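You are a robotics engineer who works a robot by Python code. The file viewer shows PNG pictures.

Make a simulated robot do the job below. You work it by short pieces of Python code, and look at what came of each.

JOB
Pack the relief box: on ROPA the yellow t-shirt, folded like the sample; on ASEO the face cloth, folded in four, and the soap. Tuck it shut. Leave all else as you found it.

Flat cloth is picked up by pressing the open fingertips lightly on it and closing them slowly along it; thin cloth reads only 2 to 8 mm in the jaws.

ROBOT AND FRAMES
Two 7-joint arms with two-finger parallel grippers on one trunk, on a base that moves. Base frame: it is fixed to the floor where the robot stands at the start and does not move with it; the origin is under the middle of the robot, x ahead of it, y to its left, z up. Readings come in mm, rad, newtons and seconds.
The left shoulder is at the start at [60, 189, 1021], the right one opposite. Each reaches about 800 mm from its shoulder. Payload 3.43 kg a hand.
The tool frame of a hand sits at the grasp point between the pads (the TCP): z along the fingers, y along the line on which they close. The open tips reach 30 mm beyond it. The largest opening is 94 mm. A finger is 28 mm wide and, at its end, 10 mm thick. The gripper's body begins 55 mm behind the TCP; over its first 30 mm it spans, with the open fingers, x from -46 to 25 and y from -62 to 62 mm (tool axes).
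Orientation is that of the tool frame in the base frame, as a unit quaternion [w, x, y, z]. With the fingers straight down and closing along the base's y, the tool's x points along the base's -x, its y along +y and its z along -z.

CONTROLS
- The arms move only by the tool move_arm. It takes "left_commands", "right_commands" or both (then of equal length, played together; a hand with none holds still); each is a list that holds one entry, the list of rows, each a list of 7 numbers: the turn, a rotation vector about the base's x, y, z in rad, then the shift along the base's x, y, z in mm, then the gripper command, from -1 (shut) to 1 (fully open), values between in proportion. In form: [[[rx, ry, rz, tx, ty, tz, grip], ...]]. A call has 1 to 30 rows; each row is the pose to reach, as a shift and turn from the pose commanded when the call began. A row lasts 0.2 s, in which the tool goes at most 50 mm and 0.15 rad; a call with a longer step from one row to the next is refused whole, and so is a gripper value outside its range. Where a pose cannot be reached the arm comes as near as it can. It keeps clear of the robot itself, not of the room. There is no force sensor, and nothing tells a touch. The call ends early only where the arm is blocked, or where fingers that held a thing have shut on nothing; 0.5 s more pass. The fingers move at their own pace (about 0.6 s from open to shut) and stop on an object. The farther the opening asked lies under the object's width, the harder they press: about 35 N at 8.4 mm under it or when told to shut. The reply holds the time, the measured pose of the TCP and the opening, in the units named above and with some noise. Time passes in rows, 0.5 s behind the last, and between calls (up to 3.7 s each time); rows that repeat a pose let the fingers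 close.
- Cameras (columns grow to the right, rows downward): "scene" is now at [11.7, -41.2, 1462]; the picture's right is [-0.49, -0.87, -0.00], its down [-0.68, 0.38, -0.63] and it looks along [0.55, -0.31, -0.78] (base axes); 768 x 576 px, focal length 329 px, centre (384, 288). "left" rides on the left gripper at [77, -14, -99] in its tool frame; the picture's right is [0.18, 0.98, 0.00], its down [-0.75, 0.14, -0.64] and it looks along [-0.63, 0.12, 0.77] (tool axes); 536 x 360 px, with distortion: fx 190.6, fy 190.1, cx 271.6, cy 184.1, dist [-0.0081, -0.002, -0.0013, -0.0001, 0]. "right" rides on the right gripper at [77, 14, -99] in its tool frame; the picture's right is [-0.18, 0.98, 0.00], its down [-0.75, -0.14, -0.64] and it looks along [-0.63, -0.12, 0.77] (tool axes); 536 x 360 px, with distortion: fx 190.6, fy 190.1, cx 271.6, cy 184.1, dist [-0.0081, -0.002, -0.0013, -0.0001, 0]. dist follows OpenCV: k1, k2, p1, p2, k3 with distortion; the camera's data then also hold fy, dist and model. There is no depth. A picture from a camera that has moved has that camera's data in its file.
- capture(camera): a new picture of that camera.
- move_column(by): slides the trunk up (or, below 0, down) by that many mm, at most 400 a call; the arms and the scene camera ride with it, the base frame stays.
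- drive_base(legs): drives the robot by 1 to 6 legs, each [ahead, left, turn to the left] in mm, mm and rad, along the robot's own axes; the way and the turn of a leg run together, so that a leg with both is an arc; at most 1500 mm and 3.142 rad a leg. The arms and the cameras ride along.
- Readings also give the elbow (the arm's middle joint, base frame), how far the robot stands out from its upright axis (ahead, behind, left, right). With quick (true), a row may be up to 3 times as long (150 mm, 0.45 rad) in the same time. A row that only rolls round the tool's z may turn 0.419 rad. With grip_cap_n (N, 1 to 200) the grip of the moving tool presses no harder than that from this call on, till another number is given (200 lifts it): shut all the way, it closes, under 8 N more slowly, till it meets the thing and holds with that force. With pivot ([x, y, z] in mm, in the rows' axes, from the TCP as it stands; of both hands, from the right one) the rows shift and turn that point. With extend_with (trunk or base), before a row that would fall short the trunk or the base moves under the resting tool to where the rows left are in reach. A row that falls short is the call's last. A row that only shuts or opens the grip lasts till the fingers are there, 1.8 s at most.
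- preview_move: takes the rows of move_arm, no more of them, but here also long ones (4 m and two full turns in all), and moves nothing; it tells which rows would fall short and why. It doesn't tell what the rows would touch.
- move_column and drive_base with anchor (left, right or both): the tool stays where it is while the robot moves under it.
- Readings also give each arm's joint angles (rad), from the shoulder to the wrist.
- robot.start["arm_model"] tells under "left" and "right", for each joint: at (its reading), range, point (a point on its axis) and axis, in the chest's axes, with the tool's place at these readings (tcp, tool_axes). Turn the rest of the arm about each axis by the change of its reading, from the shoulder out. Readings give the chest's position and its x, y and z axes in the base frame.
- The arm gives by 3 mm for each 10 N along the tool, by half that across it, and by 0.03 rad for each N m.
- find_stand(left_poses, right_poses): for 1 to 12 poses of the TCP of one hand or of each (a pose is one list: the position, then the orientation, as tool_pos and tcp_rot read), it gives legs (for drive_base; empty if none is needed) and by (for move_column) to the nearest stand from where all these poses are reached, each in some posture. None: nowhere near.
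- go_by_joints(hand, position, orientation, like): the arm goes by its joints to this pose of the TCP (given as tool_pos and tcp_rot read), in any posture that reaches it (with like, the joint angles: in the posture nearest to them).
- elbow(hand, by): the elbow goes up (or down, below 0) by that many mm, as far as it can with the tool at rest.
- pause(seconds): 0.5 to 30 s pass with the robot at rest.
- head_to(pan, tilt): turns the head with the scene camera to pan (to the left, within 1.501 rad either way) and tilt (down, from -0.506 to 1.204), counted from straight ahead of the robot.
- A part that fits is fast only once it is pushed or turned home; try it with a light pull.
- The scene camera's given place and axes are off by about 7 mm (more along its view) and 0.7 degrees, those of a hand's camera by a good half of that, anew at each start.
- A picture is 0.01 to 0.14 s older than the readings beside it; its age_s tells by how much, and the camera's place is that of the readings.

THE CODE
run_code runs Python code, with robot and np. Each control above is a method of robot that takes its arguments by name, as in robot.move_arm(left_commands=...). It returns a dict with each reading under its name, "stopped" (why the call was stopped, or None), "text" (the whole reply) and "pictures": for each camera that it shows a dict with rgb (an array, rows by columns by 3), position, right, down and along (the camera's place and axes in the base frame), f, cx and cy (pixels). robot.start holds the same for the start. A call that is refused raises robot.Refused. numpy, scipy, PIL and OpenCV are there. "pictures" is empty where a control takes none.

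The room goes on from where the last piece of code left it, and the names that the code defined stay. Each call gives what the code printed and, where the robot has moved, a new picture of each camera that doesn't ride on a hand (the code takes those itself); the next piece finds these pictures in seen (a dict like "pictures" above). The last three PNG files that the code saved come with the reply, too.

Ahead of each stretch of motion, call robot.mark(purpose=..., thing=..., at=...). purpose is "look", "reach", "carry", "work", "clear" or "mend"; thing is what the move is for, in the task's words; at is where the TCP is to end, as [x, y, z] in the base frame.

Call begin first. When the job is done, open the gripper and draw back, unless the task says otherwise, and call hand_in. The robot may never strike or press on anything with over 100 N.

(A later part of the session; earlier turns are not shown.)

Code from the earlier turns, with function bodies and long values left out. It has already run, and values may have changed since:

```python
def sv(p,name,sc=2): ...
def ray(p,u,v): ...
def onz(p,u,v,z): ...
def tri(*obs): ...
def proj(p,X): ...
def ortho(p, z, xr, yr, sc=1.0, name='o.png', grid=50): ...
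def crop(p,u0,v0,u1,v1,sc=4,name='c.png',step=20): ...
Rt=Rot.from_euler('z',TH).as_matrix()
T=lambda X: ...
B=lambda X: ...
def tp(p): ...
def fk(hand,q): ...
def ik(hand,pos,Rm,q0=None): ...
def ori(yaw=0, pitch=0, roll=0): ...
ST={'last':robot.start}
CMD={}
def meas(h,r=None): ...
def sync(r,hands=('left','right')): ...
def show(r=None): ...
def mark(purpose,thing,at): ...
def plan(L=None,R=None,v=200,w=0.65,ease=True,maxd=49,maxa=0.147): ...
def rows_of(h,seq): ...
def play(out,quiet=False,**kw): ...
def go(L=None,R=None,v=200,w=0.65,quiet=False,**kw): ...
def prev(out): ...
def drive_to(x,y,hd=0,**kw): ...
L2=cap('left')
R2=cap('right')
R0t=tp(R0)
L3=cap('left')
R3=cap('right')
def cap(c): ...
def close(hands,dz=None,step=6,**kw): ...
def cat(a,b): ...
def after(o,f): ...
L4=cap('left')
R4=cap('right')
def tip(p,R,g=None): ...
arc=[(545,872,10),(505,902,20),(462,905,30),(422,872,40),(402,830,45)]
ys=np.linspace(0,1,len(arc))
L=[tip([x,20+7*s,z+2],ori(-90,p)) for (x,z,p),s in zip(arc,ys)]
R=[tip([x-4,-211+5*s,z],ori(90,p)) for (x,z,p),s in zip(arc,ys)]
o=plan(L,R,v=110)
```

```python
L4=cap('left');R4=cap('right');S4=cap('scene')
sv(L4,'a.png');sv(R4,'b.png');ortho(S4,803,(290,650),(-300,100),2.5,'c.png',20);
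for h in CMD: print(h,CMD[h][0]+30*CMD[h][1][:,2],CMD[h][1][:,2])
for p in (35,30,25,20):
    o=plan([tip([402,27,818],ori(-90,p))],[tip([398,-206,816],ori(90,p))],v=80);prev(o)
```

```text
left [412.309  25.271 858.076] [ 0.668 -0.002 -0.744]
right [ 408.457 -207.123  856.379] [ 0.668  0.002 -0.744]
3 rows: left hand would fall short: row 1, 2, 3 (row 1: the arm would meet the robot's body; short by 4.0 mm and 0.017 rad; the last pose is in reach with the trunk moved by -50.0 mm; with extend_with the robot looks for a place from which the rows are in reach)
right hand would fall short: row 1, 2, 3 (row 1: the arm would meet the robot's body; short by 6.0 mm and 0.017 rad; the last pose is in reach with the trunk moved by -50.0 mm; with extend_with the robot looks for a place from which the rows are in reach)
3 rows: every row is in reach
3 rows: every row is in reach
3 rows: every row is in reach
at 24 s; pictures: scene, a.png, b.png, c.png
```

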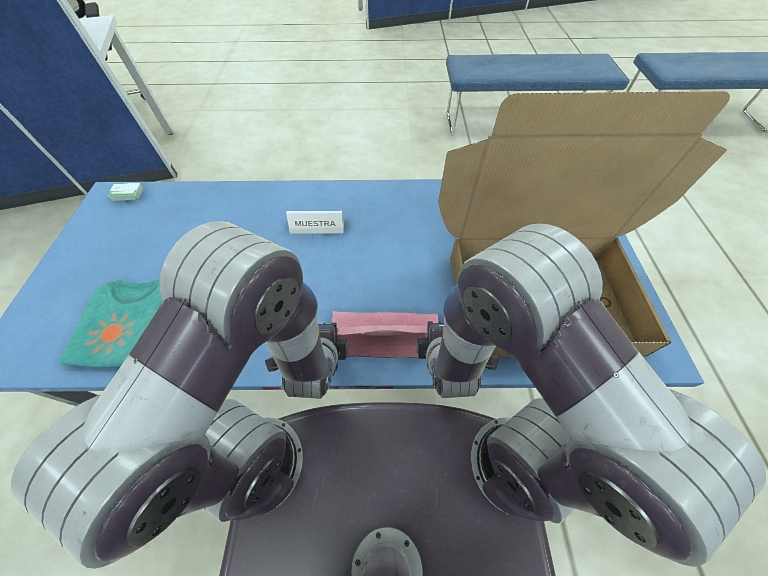

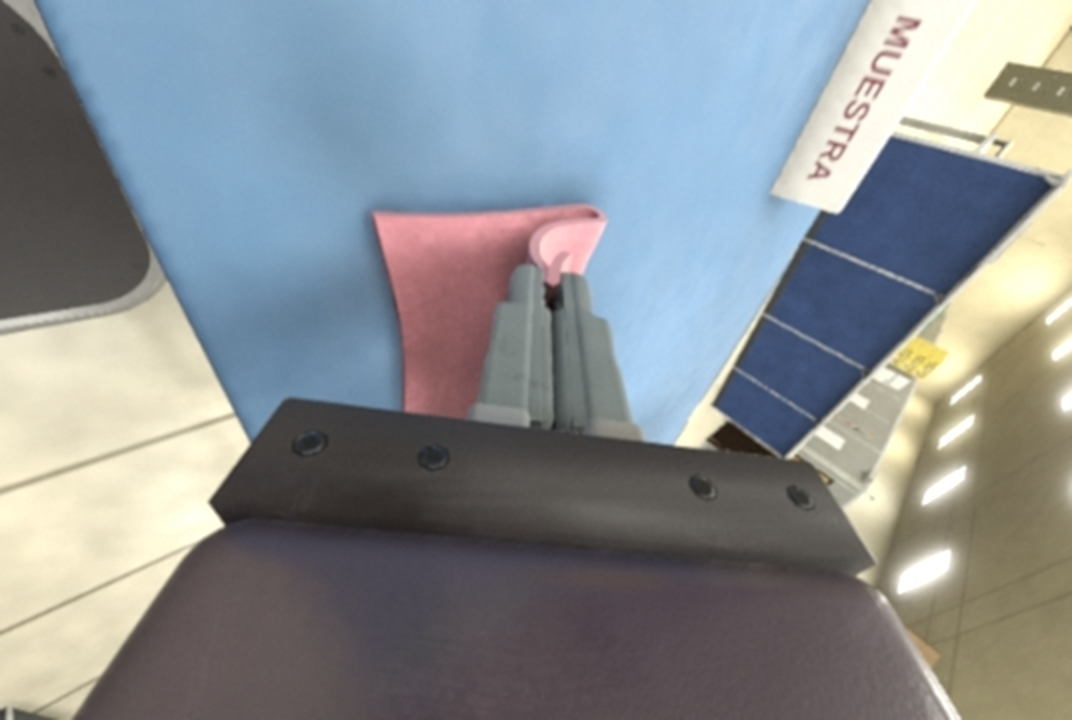

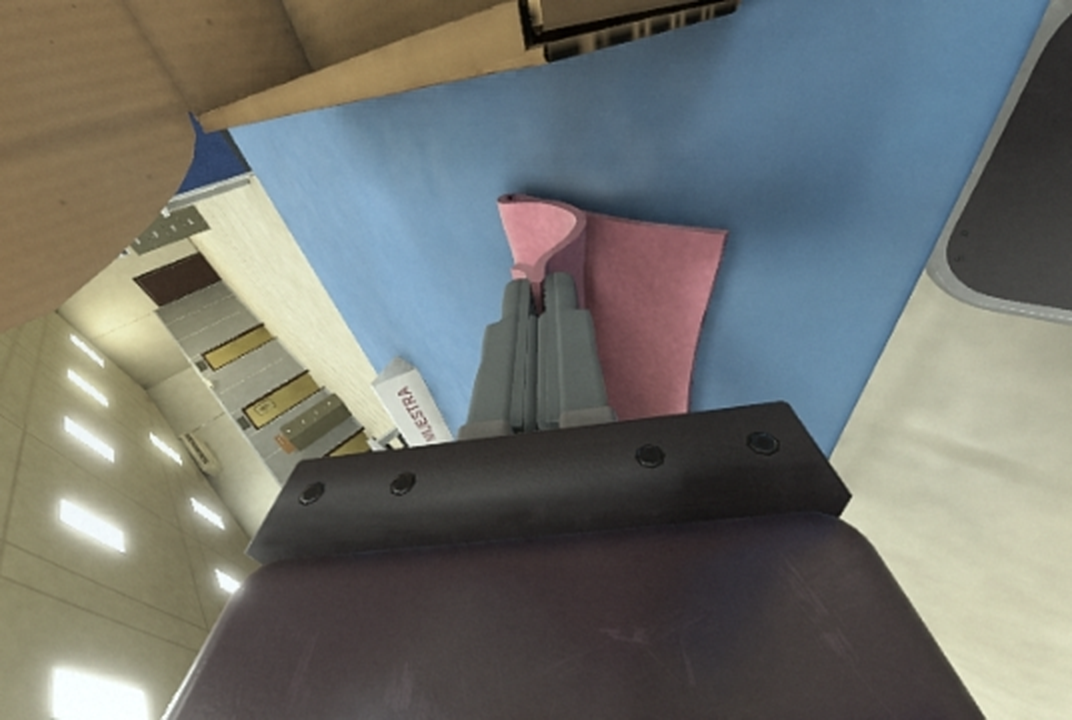

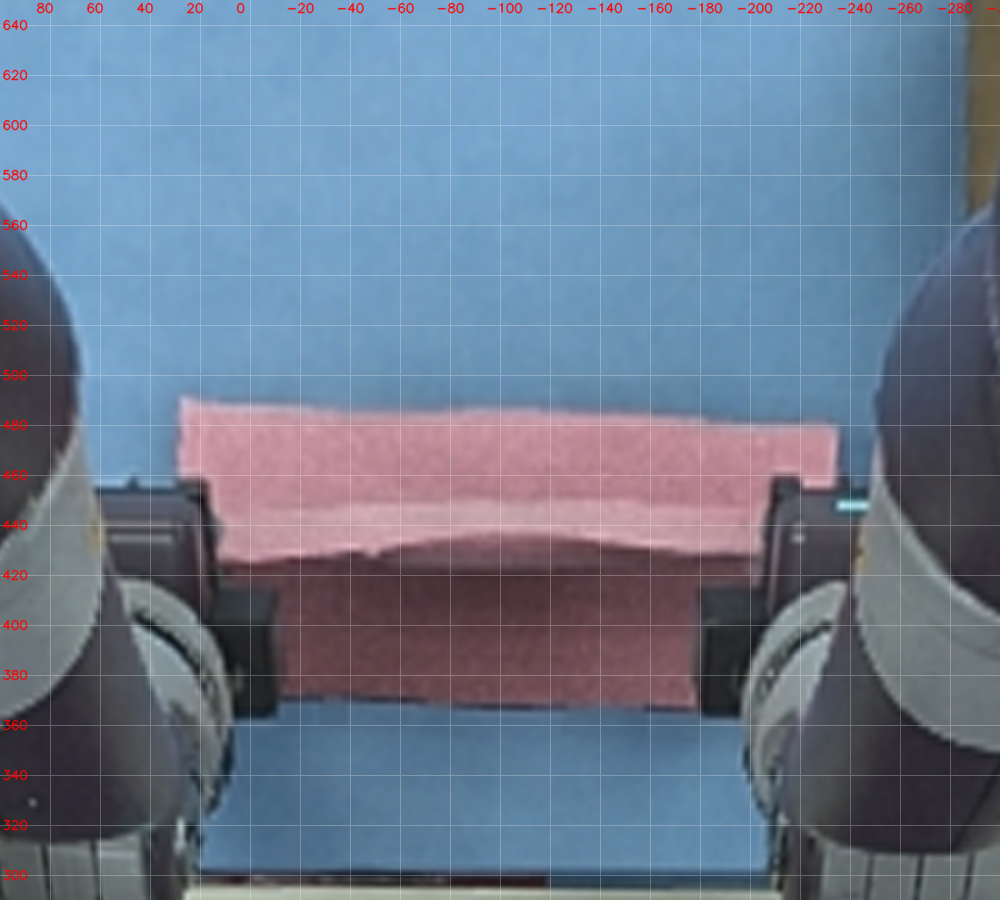

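```python
print(onz(L4,186.5,106,803),onz(L4,303,108,805),onz(R4,363.5,115.5,803),onz(R4,249,100,805))
```

```text
[371.564  43.656 803.   ] [510.08   31.131 805.   ] [ 361.784 -222.861  803.   ] [ 482.996 -227.316  805.   ]
at 24 s; pictures: none, as the robot has not moved
```

```python
o1=plan([tip([405,27,835],ori(-90,33)),tip([402,28,816],ori(-90,28))],[tip([399,-206,833],ori(90,33)),tip([395,-206,814],ori(90,28))],v=70)
o2=after(o1,lambda:plan([tip([400,28,817],ori(-90,27),16),tip([372,28,819],ori(-90,12),18),tip([362,30,850],ori(-90,5),22)],[tip([393,-206,815],ori(90,27),16),tip([365,-206,817],ori(90,12),18),tip([355,-206,850],ori(90,5),22)],v=[8,70,90]))
prev(o2)
```

```text
9 rows: every row is in reach
at 24 s; pictures: scene
```

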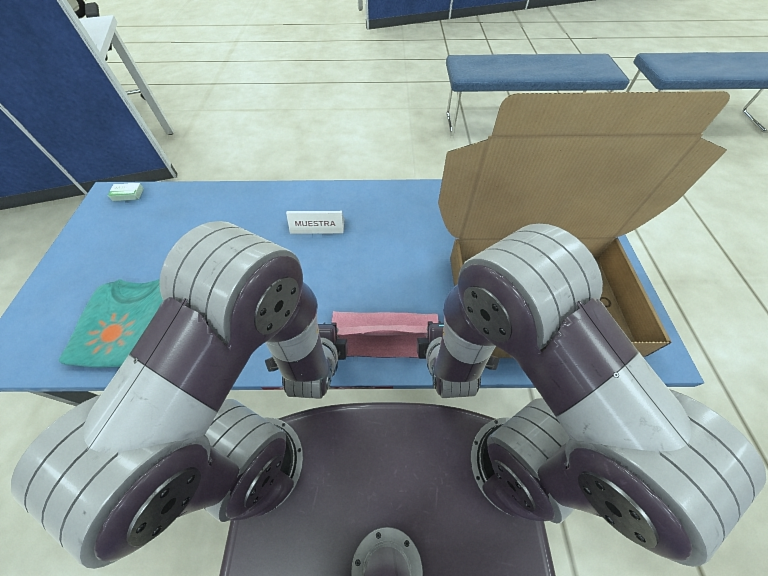

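```python
mark('work','face cloth',o1['left'][-1][0])
o1['left']+= [(o1['left'][-1][0],o1['left'][-1][1],16)];o1['right']+= [(o1['right'][-1][0],o1['right'][-1][1],16)]
play(o1)
L4=cap('left');R4=cap('right');S4=cap('scene')
sv(L4,'a.png');sv(R4,'b.png');ortho(S4,803,(290,550),(-300,100),2.5,'c.png',20);
```

```text
t 30.0 stopped None chest [  74.725  -97.225 1098.6  ] hd -0.009400977837894509
  left [388.3  29.  842.8] err [0.3 1.  0.3] rot err 0.004 gap 16.3 q [-0.368, -0.056, 1.169, 2.087, -2.808, 0.546, 1.62]
  right [ 381.3 -205.6  840.2] err [ 0.4  0.4 -0.3] rot err 0.004 gap 16.3 q [-0.494, -0.051, 1.183, 2.058, -2.698, 0.534, 1.62]
at 30 s; pictures: scene, a.png, b.png, c.png
```

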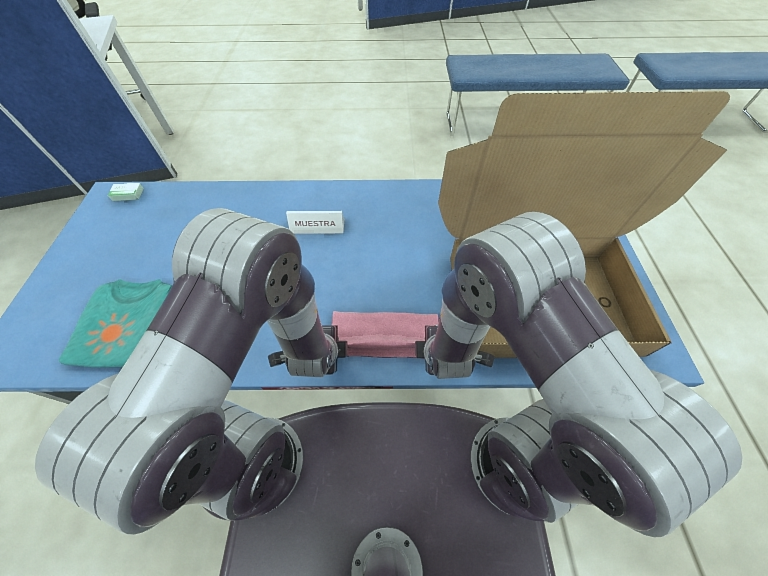

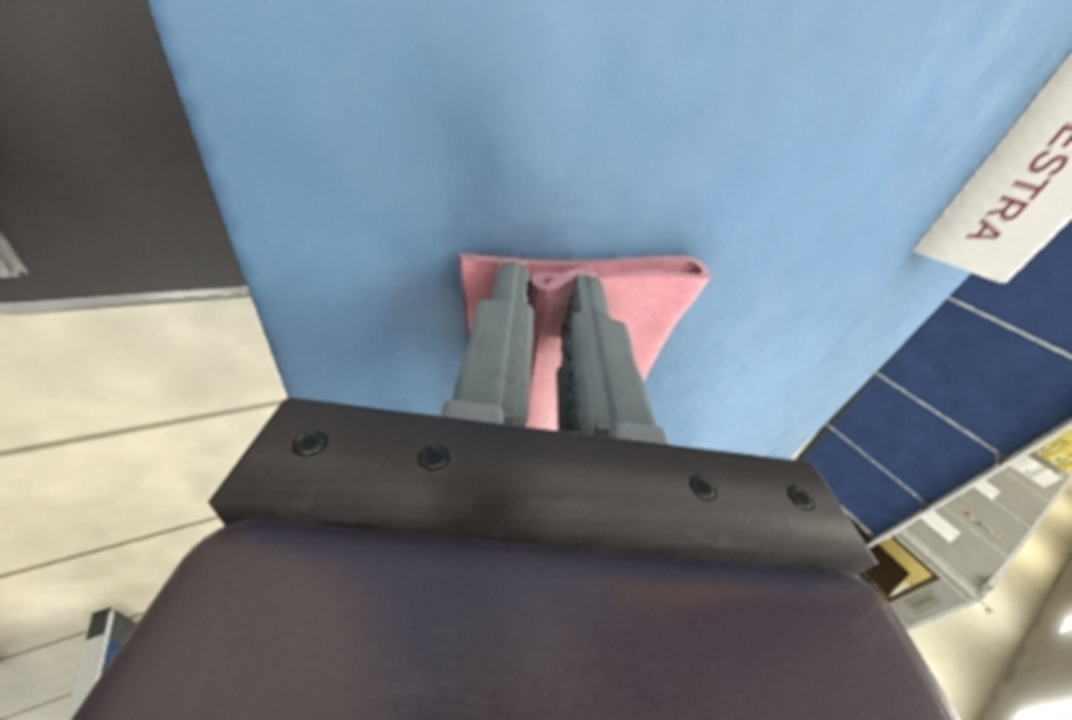

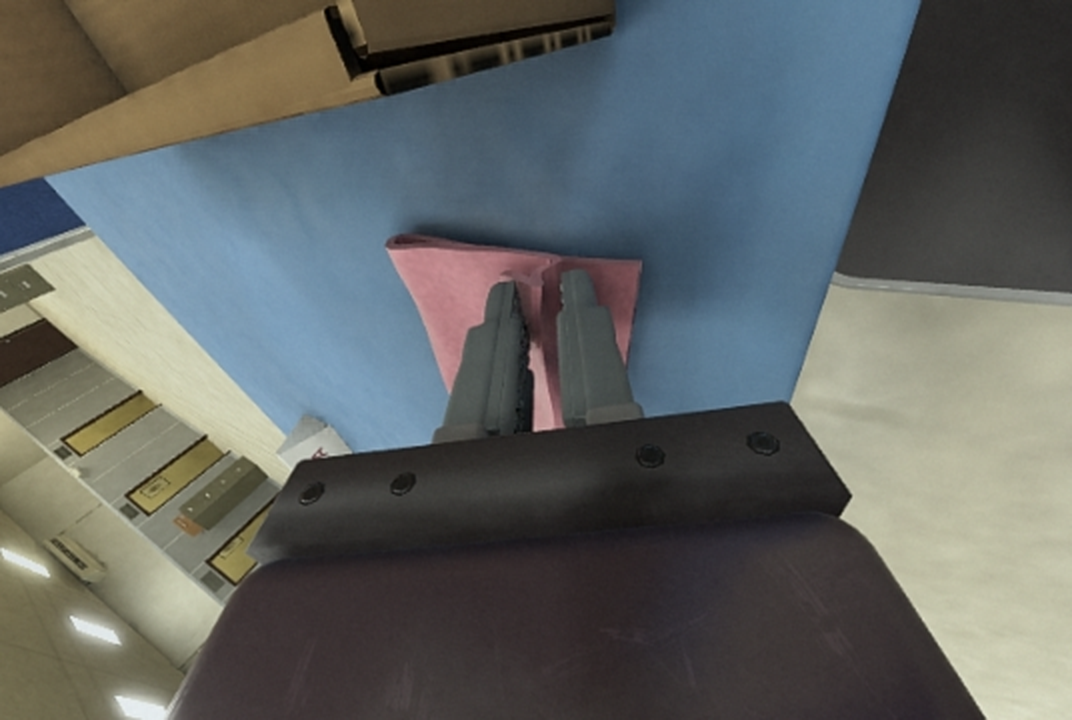

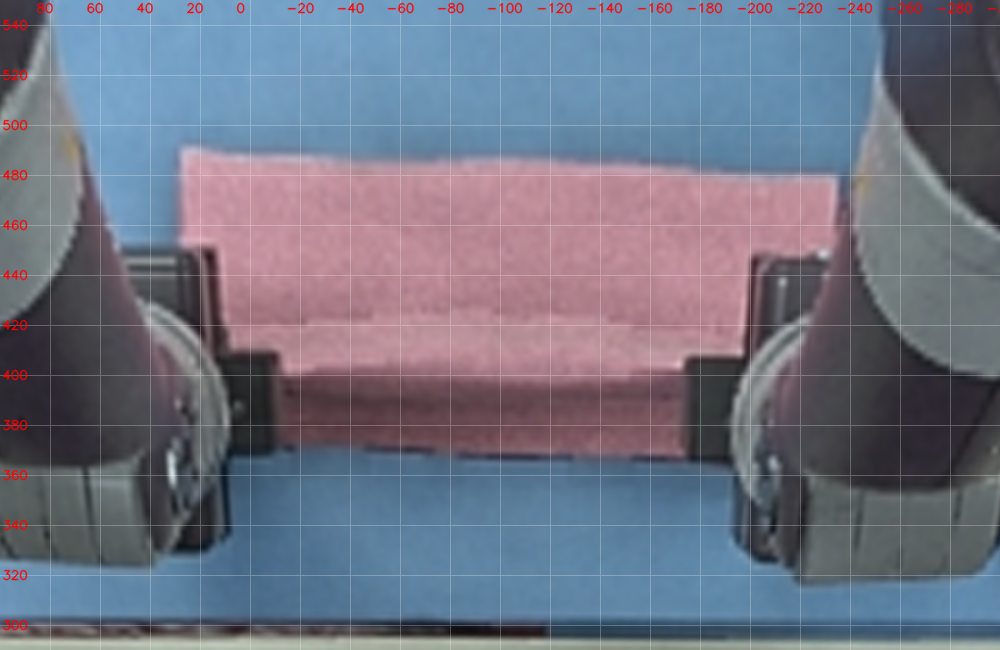

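```python
o=plan([tip([380,28,816],ori(-90,15),16),tip([358,28,822],ori(-90,6),18),tip([362,32,860],ori(-90,3),22)],[tip([373,-206,814],ori(90,15),16),tip([351,-206,820],ori(90,6),18),tip([358,-204,860],ori(90,3),22)],v=[50,60,100])
prev(o)
mark('clear','face cloth',o['left'][-1][0])
play(o)
L4=cap('left');R4=cap('right');S4=cap('scene')
sv(L4,'a.png');sv(R4,'b.png');ortho(S4,803,(290,550),(-300,100),2.5,'c.png',20);
```

```text
6 rows: every row is in reach
t 31.8 stopped None chest [  75.439  -96.766 1102.5  ] hd -0.009400977837894509
  left [362.1  32.6 889.4] err [ 1.7  0.6 -0.6] rot err 0.002 gap 21.6 q [-0.258, 0.419, 0.14, 2.548, -2.534, 0.021, 1.229]
  right [ 357.4 -203.8  888.7] err [ 1.   0.2 -1.3] rot err 0.008 gap 21.6 q [-0.377, 0.454, 0.094, 2.555, -2.344, 0.026, 1.143]
at 32 s; pictures: scene, a.png, b.png, c.png
```

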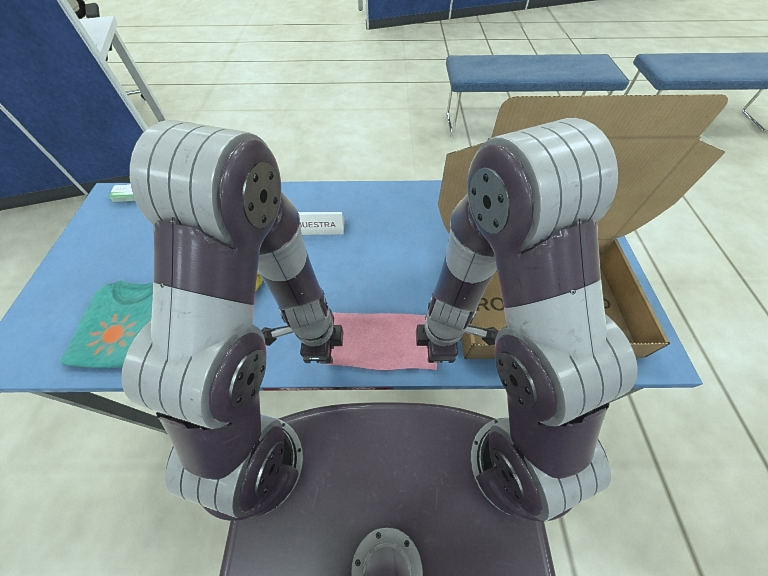

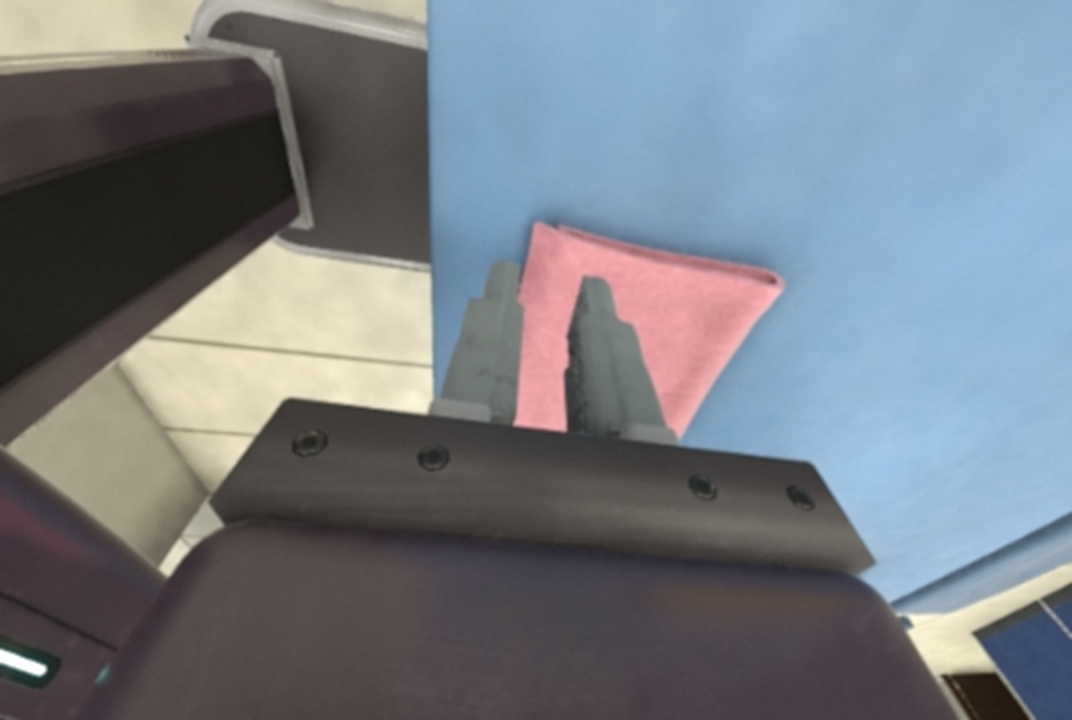

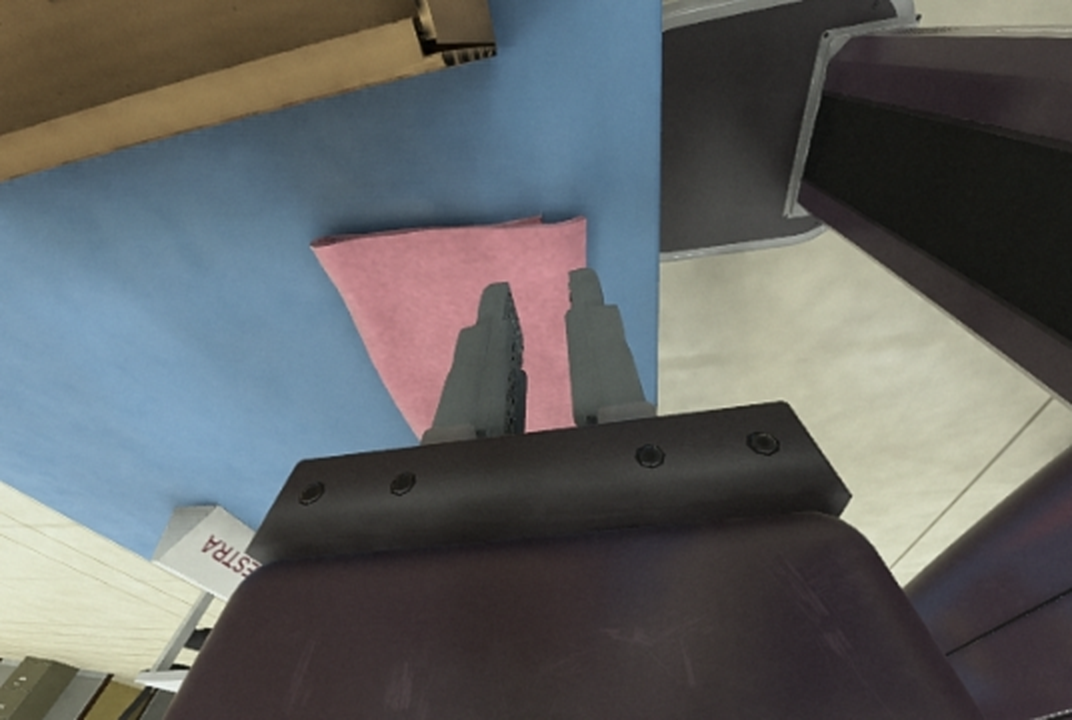

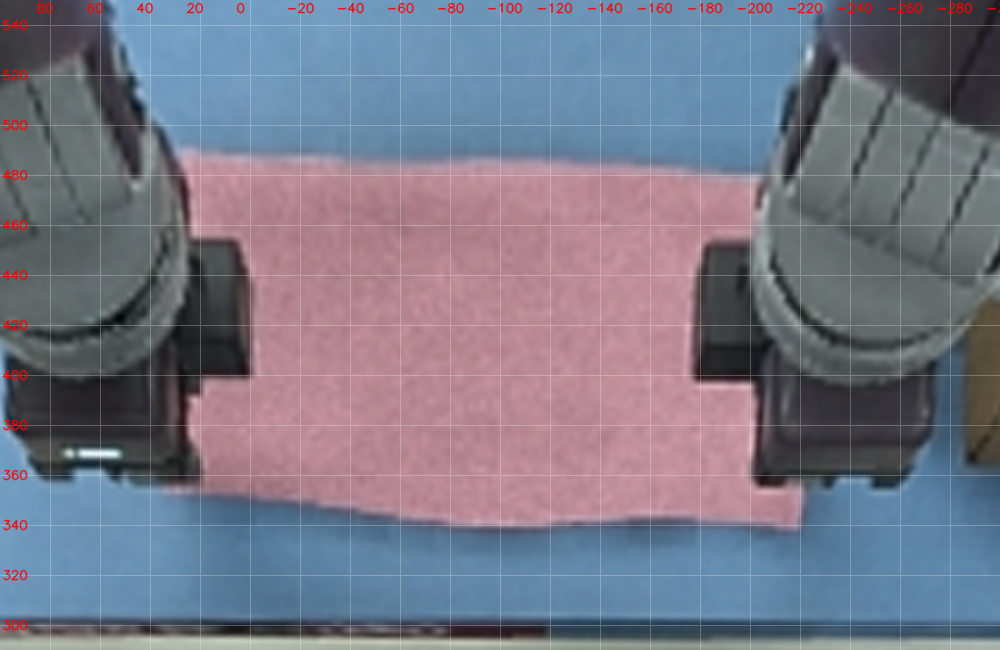

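```python
print(onz(R4,156,122.5,806),onz(R4,270,108,803),onz(R4,293,109,803),onz(L4,269,111,803),onz(L4,279,114,803),onz(L4,392,142,806))
o=plan(L=[([420,130,950],ori(-55),40),([490,320,1010],ori(0),60)],R=[([392,-195,895],ori(50),30),([420,-199,868],ori(0),36)],v=200)
prev(o)
```

```text
[ 478.182 -228.044  806.   ] [ 360.863 -221.59   803.   ] [ 339.561 -217.016  803.   ] [360.945  43.575 803.   ] [371.107  42.305 803.   ] [500.806  33.512 806.   ]
13 rows: every row is in reach
at 32 s; pictures: scene
```

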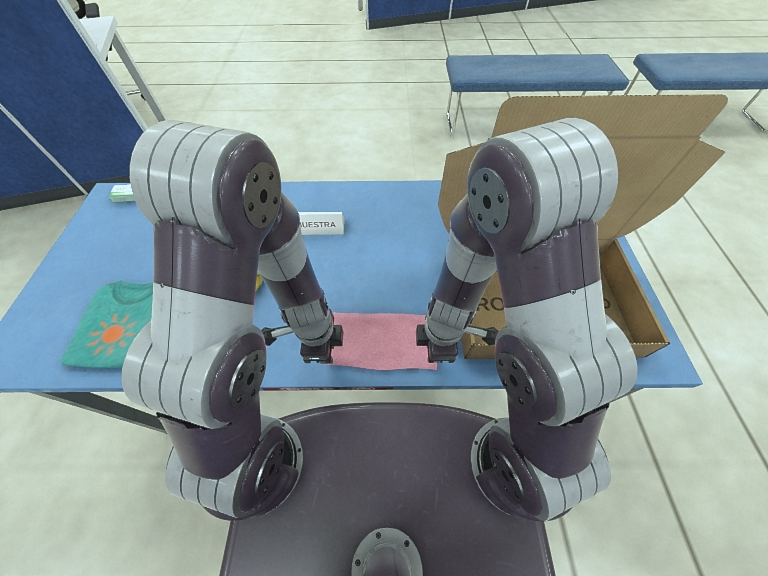

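```python
mark('reach','face cloth',[420,-199,868])
play(o)
L5=cap('left');R5=cap('right')
sv(L5,'a.png');sv(R5,'b.png');ortho(R5,804,(320,520),(-300,-100),4,'c.png',20);
```

```text
t 39.2 stopped None chest [  75.414  -95.942 1113.1  ] hd -0.009400977837894509
  left [ 490.3  320.4 1009.9] err [ 0.3  0.4 -0.1] rot err 0.004 gap 58.6 q [0.581, 0.421, 0.244, 1.597, -0.003, 0.881, -0.569]
  right [ 420.4 -198.4  866.7] err [ 0.4  0.6 -1.3] rot err 0.016 gap 36.5 q [-0.314, 0.288, 0.695, 1.901, -0.059, 0.255, 0.365]
at 39 s; pictures: scene, a.png, b.png, c.png
```

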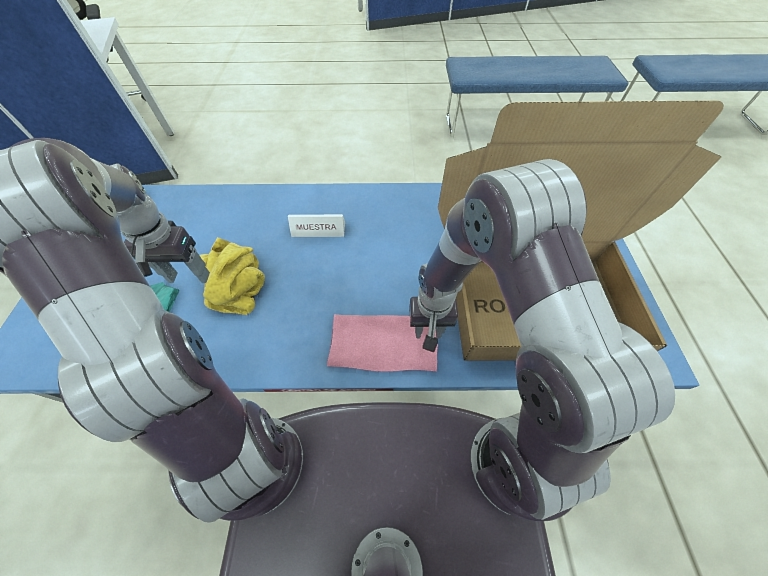

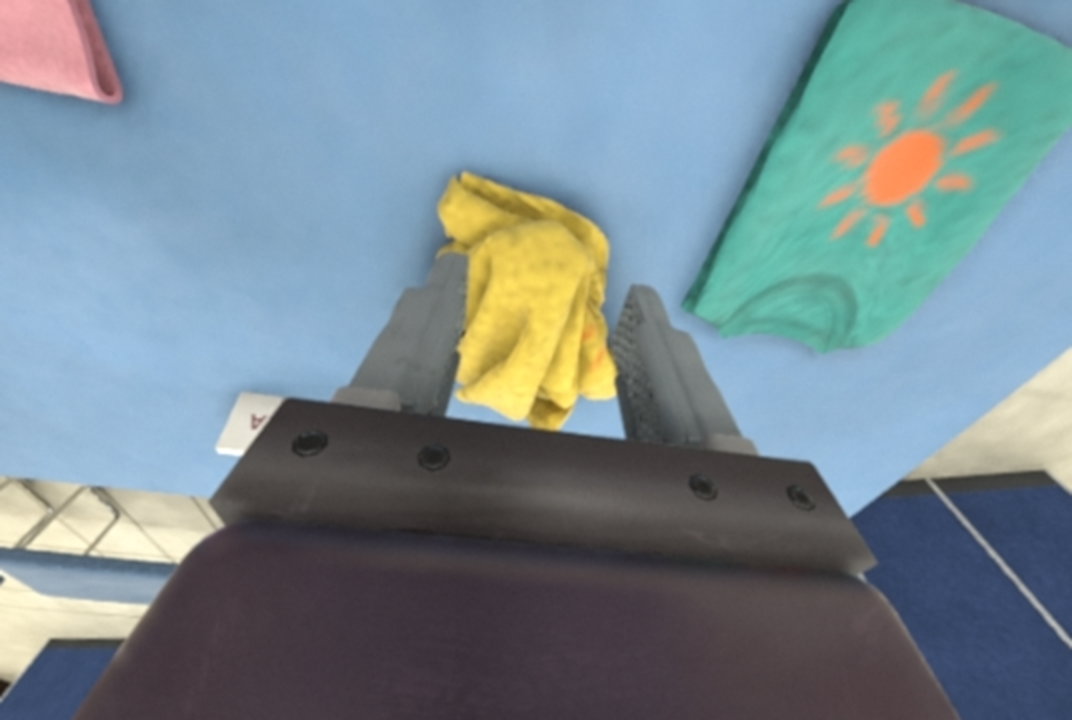

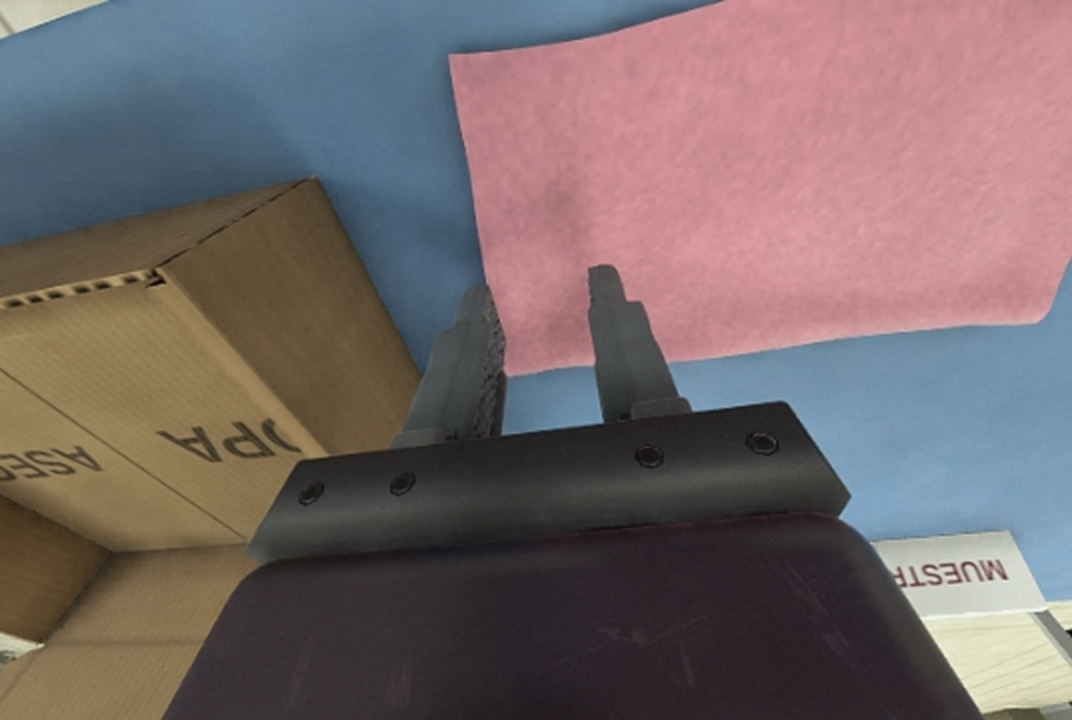

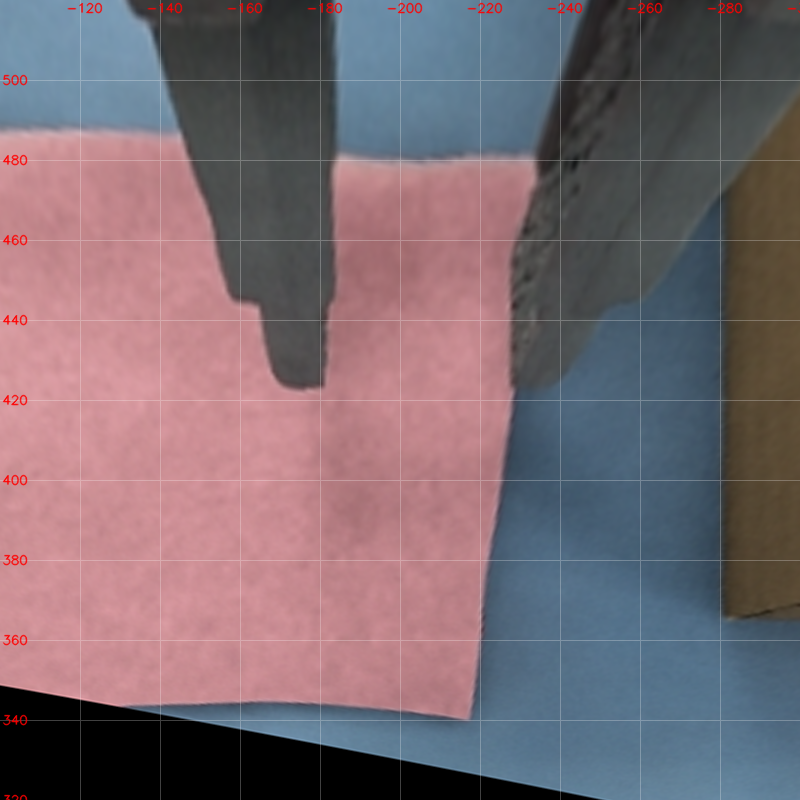

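```python
mark('reach','face cloth',[413,-202,831])
go(R=[([414,-202,848],ori(-4),40),([413,-202,831],)],v=[70,45])
mark('work','face cloth',[414,-180,868])
play(close(['right']))
go(R=[([413,-195,848],),([414,-178,870],ori(-4,0,-2))],v=80)
R5=cap('right');S5=cap('scene')
sv(R5,'b.png');ortho(S5,803,(290,550),(-300,100),2.5,'c.png',20);
```

```text
t 40.5 stopped None chest [  74.394  -95.925 1113.2  ] hd -0.009400977837894509
  left [ 489.7  320.1 1009.7] err [-0.3  0.1 -0.3] rot err 0.004 gap 58.6 q [0.581, 0.422, 0.244, 1.595, -0.003, 0.88, -0.567]
  right [ 413.8 -201.2  834.2] err [0.8 0.8 3.2] rot err 0.013 gap 40.1 q [-0.309, 0.365, 0.75, 1.862, -0.073, 0.162, 0.443]
t 42.4 stopped None chest [  74.598  -95.457 1113.   ] hd -0.009400977837894509
  left [ 489.9  320.6 1009.7] err [-0.1  0.6 -0.3] rot err 0.004 gap 58.6 q [0.581, 0.422, 0.244, 1.595, -0.003, 0.881, -0.567]
  right [ 413.8 -200.7  834. ] err [0.8 1.3 3. ] rot err 0.013 gap 9.4 q [-0.305, 0.367, 0.744, 1.873, -0.051, 0.148, 0.422]
t 43.5 stopped None chest [  75.631  -95.887 1113.1  ] hd -0.009400977837894509
  left [ 490.5  320.2 1009.8] err [ 0.5  0.2 -0.2] rot err 0.004 gap 58.6 q [0.581, 0.421, 0.244, 1.597, -0.003, 0.881, -0.569]
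  right [ 414.3 -178.1  868.8] err [ 0.3 -0.1 -1.2] rot err 0.013 gap 8.9 q [-0.405, 0.283, 0.698, 1.881, -0.154, 0.295, 0.616]
at 43 s; pictures: scene, b.png, c.png
```

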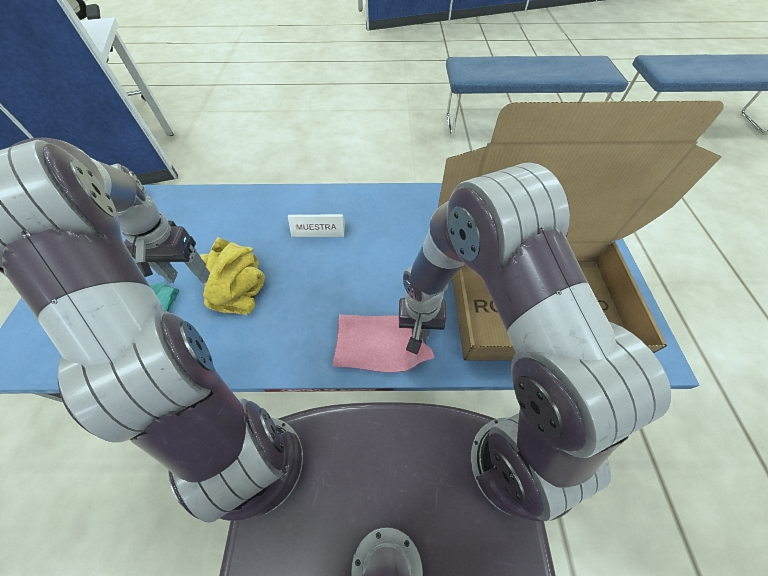

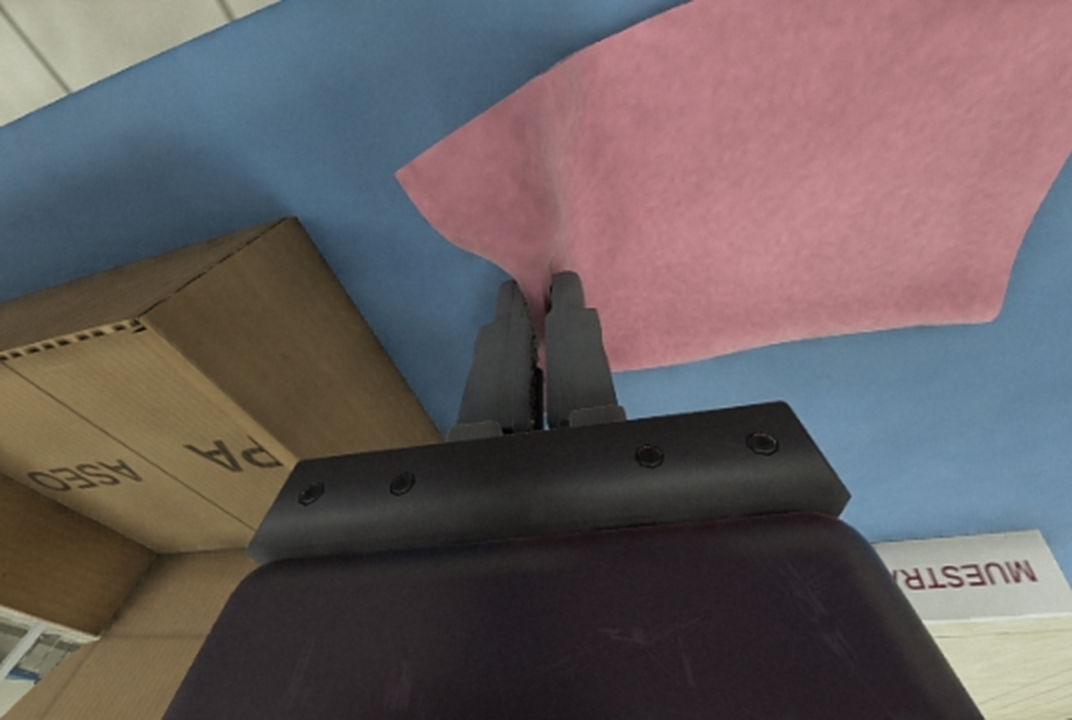

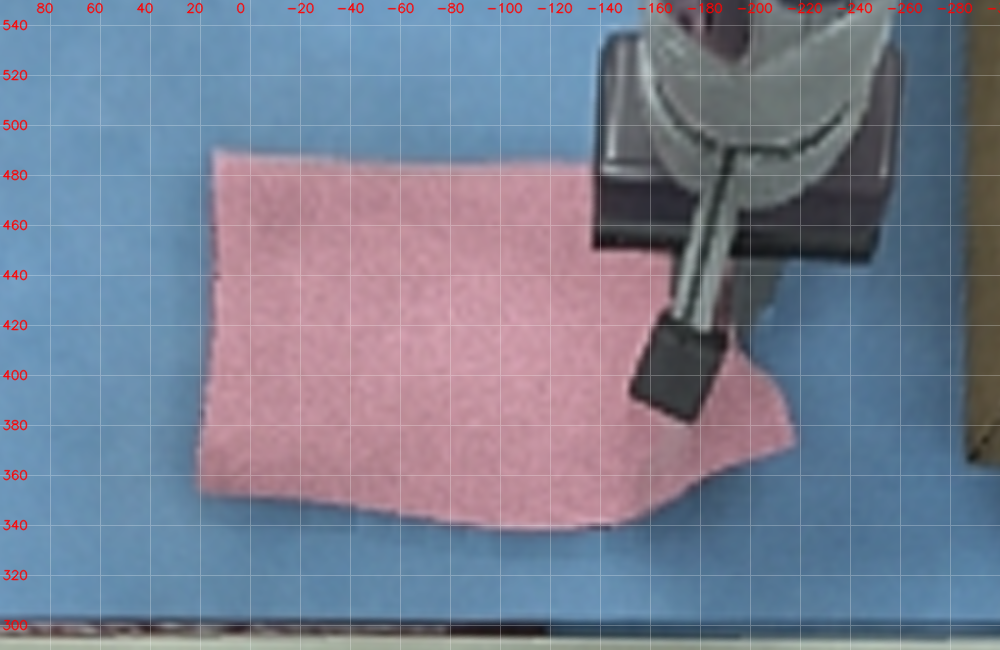

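```python
print(onz(R5,497,160,806))
for rmax in (50,40,30):
    arc=[(-155,866,.12),(-120,886,.35),(-82,882,.6),(-48,858,.85),(-28,826,1)]
    R=[tip([414+0.05*(y+178),y,z],ori(-4,0,-rmax*s)) for y,z,s in arc]
    o=plan(R=R,v=110);prev(o)
    q=np.array(ST['last']['right_joint angles'])
    print(ik('right',R[-1][0]-T(np.array(ST['last']['chest position'])),R[-1][1],q))
```

```text
[491.17   22.388 806.   ]
10 rows: right hand would fall short: row 6, 7, 8, 9, 10 (row 6: joint 6 at its end (1 is at the shoulder); short by 12.0 mm and 0.052 rad; another posture of the arm reaches the last pose; with extend_with the robot looks for a place from which the rows are in reach)
(array([-0.969,  1.207, -0.216,  1.765, -0.531,  0.96 ,  1.433]), np.float64(51.87082856099002), np.float64(0.2473446508192957))
10 rows: right hand would fall short: row 7, 8, 9, 10 (row 7: joint 6 at its end (1 is at the shoulder); short by 18.0 mm and 0.07 rad; another posture of the arm reaches the last pose; with extend_with the robot looks for a place from which the rows are in reach)
(array([-0.945,  1.176, -0.216,  1.723, -0.46 ,  0.96 ,  1.357]), np.float64(29.145979901633023), np.float64(0.13699408225742507))
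10 rows: right hand would fall short: row 9, 10 (row 9: joint 6 at its end (1 is at the shoulder); short by 22.0 mm and 0.052 rad; another posture of the arm reaches the last pose; with extend_with the robot looks for a place from which the rows are in reach)
(array([-0.914,  1.147, -0.216,  1.681, -0.377,  0.96 ,  1.265]), np.float64(6.470718312244512), np.float64(0.030001974933392135))
at 43 s; pictures: scene
```

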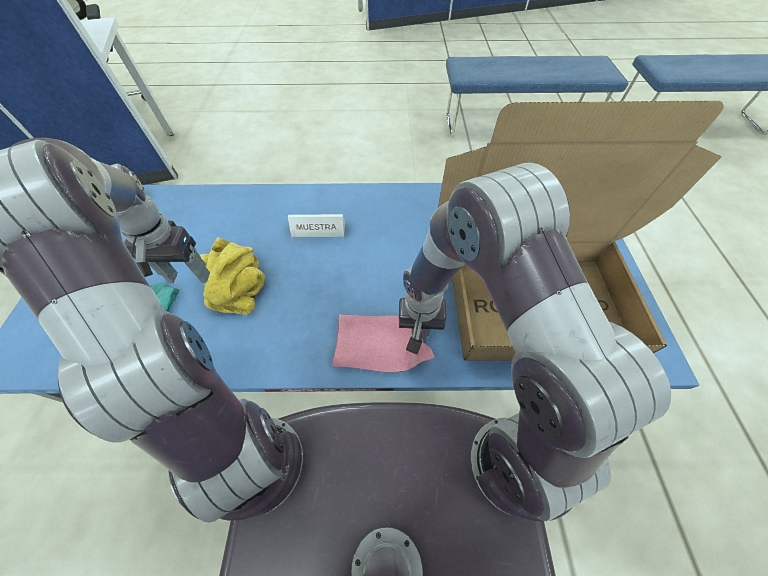

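```python
def chest():
    r=ST['last'];return T(np.array(r['chest position'],float)),Rt.T@np.array(r['chest axes']).T
def ikT(h,p,R,dc=(0,0,0),q0=None):
    c,Rc=chest();q0=np.array(ST['last'][h+'_joint angles']) if q0 is None else q0
    return ik(h,Rc.T@(np.array(p)-c-np.array(dc)),Rc.T@R,q0)
for dz in (0,80,140,200):
  for rm in (30,40,50):
    a=tip([421,-28,820],ori(-4,0,-rm));b=tip([420,-48,858],ori(-4,0,-rm*.85))
    print(dz,rm,[round(ikT('right',k[0],k[1],(0,0,dz))[1],1) for k in(a,b)],ikT('right',a[0],a[1],(0,0,dz))[0])
```

```text
0 30 [np.float64(6.0), np.float64(0.0)] [-0.922  1.165 -0.216  1.665 -0.379  0.96   1.266]
0 40 [np.float64(28.7), np.float64(15.5)] [-0.953  1.193 -0.216  1.707 -0.462  0.96   1.358]
0 50 [np.float64(51.4), np.float64(34.6)] [-0.977  1.222 -0.216  1.749 -0.533  0.96   1.433]
80 30 [np.float64(0.0), np.float64(0.0)] [-0.924  1.237  0.119  1.287 -0.381  0.96   1.279]
80 40 [np.float64(21.5), np.float64(4.8)] [-0.956  1.421 -0.216  1.514 -0.462  0.96   1.374]
80 50 [np.float64(44.4), np.float64(24.1)] [-0.98   1.438 -0.216  1.564 -0.53   0.96   1.448]
140 30 [np.float64(0.0), np.float64(0.0)] [-0.924  1.364  0.246  1.034 -0.381  0.96   1.279]
140 40 [np.float64(20.5), np.float64(1.1)] [-0.957  1.595 -0.216  1.346 -0.462  0.96   1.376]
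140 50 [np.float64(43.6), np.float64(20.7)] [-0.981  1.602 -0.216  1.405 -0.528  0.96   1.45 ]
200 30 [np.float64(0.0), np.float64(0.0)] [-0.924  1.7   -0.046  0.99  -0.381  0.96   1.279]
200 40 [np.float64(23.4), np.float64(1.1)] [-0.956  1.772 -0.216  1.159 -0.46   0.96   1.371]
200 50 [np.float64(46.8), np.float64(21.0)] [-0.98   1.767 -0.216  1.23  -0.525  0.96   1.444]
at 43 s; pictures: none, as the robot has not moved
```

```python
arc=[(-155,866,.12),(-120,888,.35),(-82,884,.6),(-48,860,.85),(-26,828,1)]
R=[tip([414+0.05*(y+178),y,z],ori(-4,3*s,-25*s)) for y,z,s in arc]
o=plan(R=R,v=110)
def ok(out):
    N=len(next(iter(out.values())));idx=np.unique(np.linspace(0,N-1,min(N,30)).round().astype(int))
    r=robot.preview_move(**{h+'_commands':rows_of(h,[s[i] for i in idx]) for h,s in out.items()})
    if 'every row is in reach' not in r['text']: raise RuntimeError('preview (%d rows): '%N+r['text'])
    return out
def go(L=None,R=None,v=200,w=0.65,quiet=False,**kw): return play(ok(plan(L,R,v,w)),quiet,**kw)
mark('work','face cloth',R[-1][0])
play(ok(o))
R5=cap('right');S5=cap('scene')
sv(R5,'b.png');ortho(S5,803,(290,550),(-300,100),2.5,'c.png',20);
```

```text
t 46.5 stopped None chest [  75.41  -95.02 1113.  ] hd -0.009400977837894509
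  left [ 490.2  320.3 1009.7] err [ 0.2  0.3 -0.3] rot err 0.004 gap 58.6 q [0.579, 0.419, 0.244, 1.599, -0.003, 0.88, -0.567]
  right [419.9 -13.  854.4] err [-0.1  0.3 -0.8] rot err 0.014 gap 9.1 q [-0.929, 0.771, 0.48, 1.295, -0.386, 0.962, 1.26]
at 47 s; pictures: scene, b.png, c.png
```

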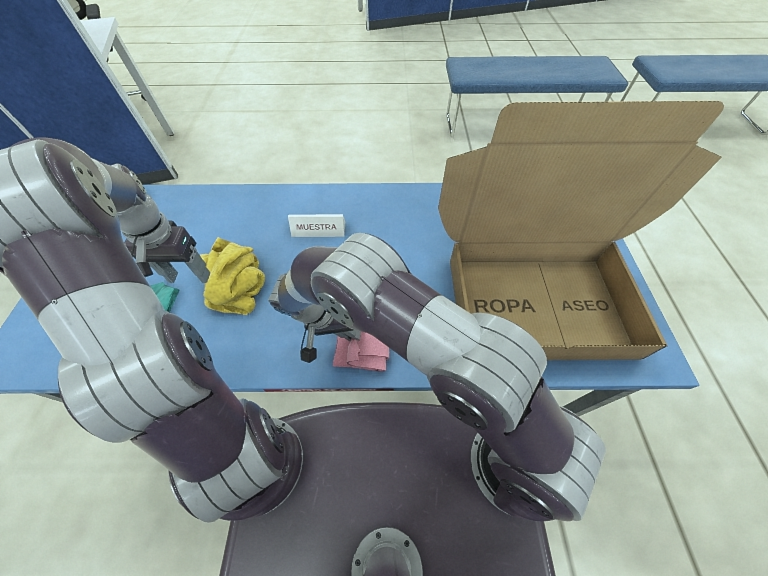

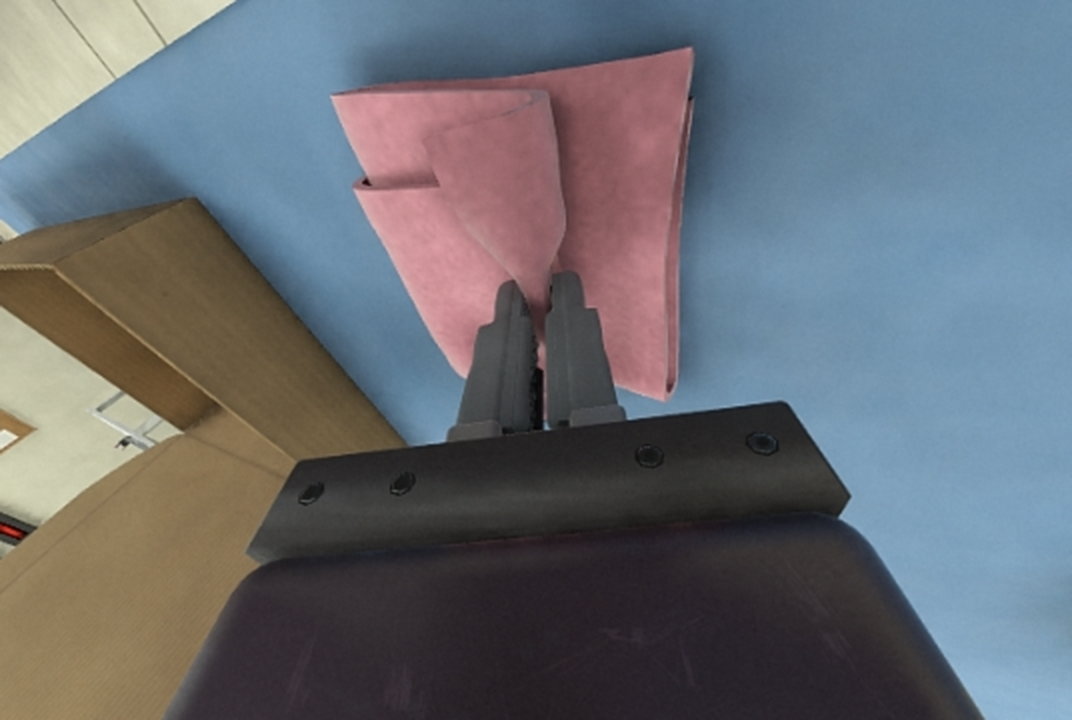

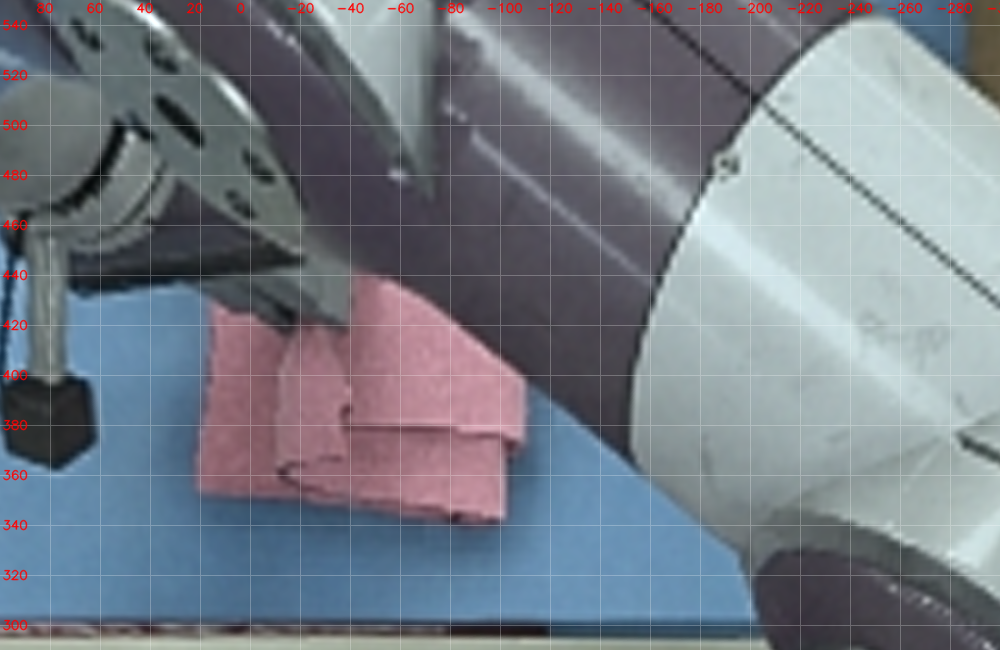

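```python
R=[tip([421,-20,821],ori(-4,3,-22)),tip([421,-18,821],ori(-4,3,-21),24),tip([422,10,820],ori(-4,3,-12),24),tip([423,38,826],ori(-4,2,-5),26),tip([423,40,870],ori(-4,0,0),40)]
mark('clear','face cloth',R[-1][0])
go(R=R,v=[40,6,55,60,110])
R5=cap('right');S5=cap('scene')
sv(R5,'b.png');ortho(R5,808,(290,550),(-200,100),3,'c.png',20);
```

```text
t 48.7 stopped None chest [  75.389  -95.118 1112.9  ] hd -0.009400977837894509
  left [ 490.3  320.4 1009.7] err [ 0.3  0.4 -0.3] rot err 0.004 gap 58.6 q [0.579, 0.421, 0.244, 1.597, -0.003, 0.881, -0.567]
  right [422.5  39.5 898.7] err [-0.5 -0.5 -1.3] rot err 0.009 gap 40.3 q [-0.857, 0.562, 0.496, 1.414, -0.014, 0.672, 0.929]
at 49 s; pictures: scene, b.png, c.png
```

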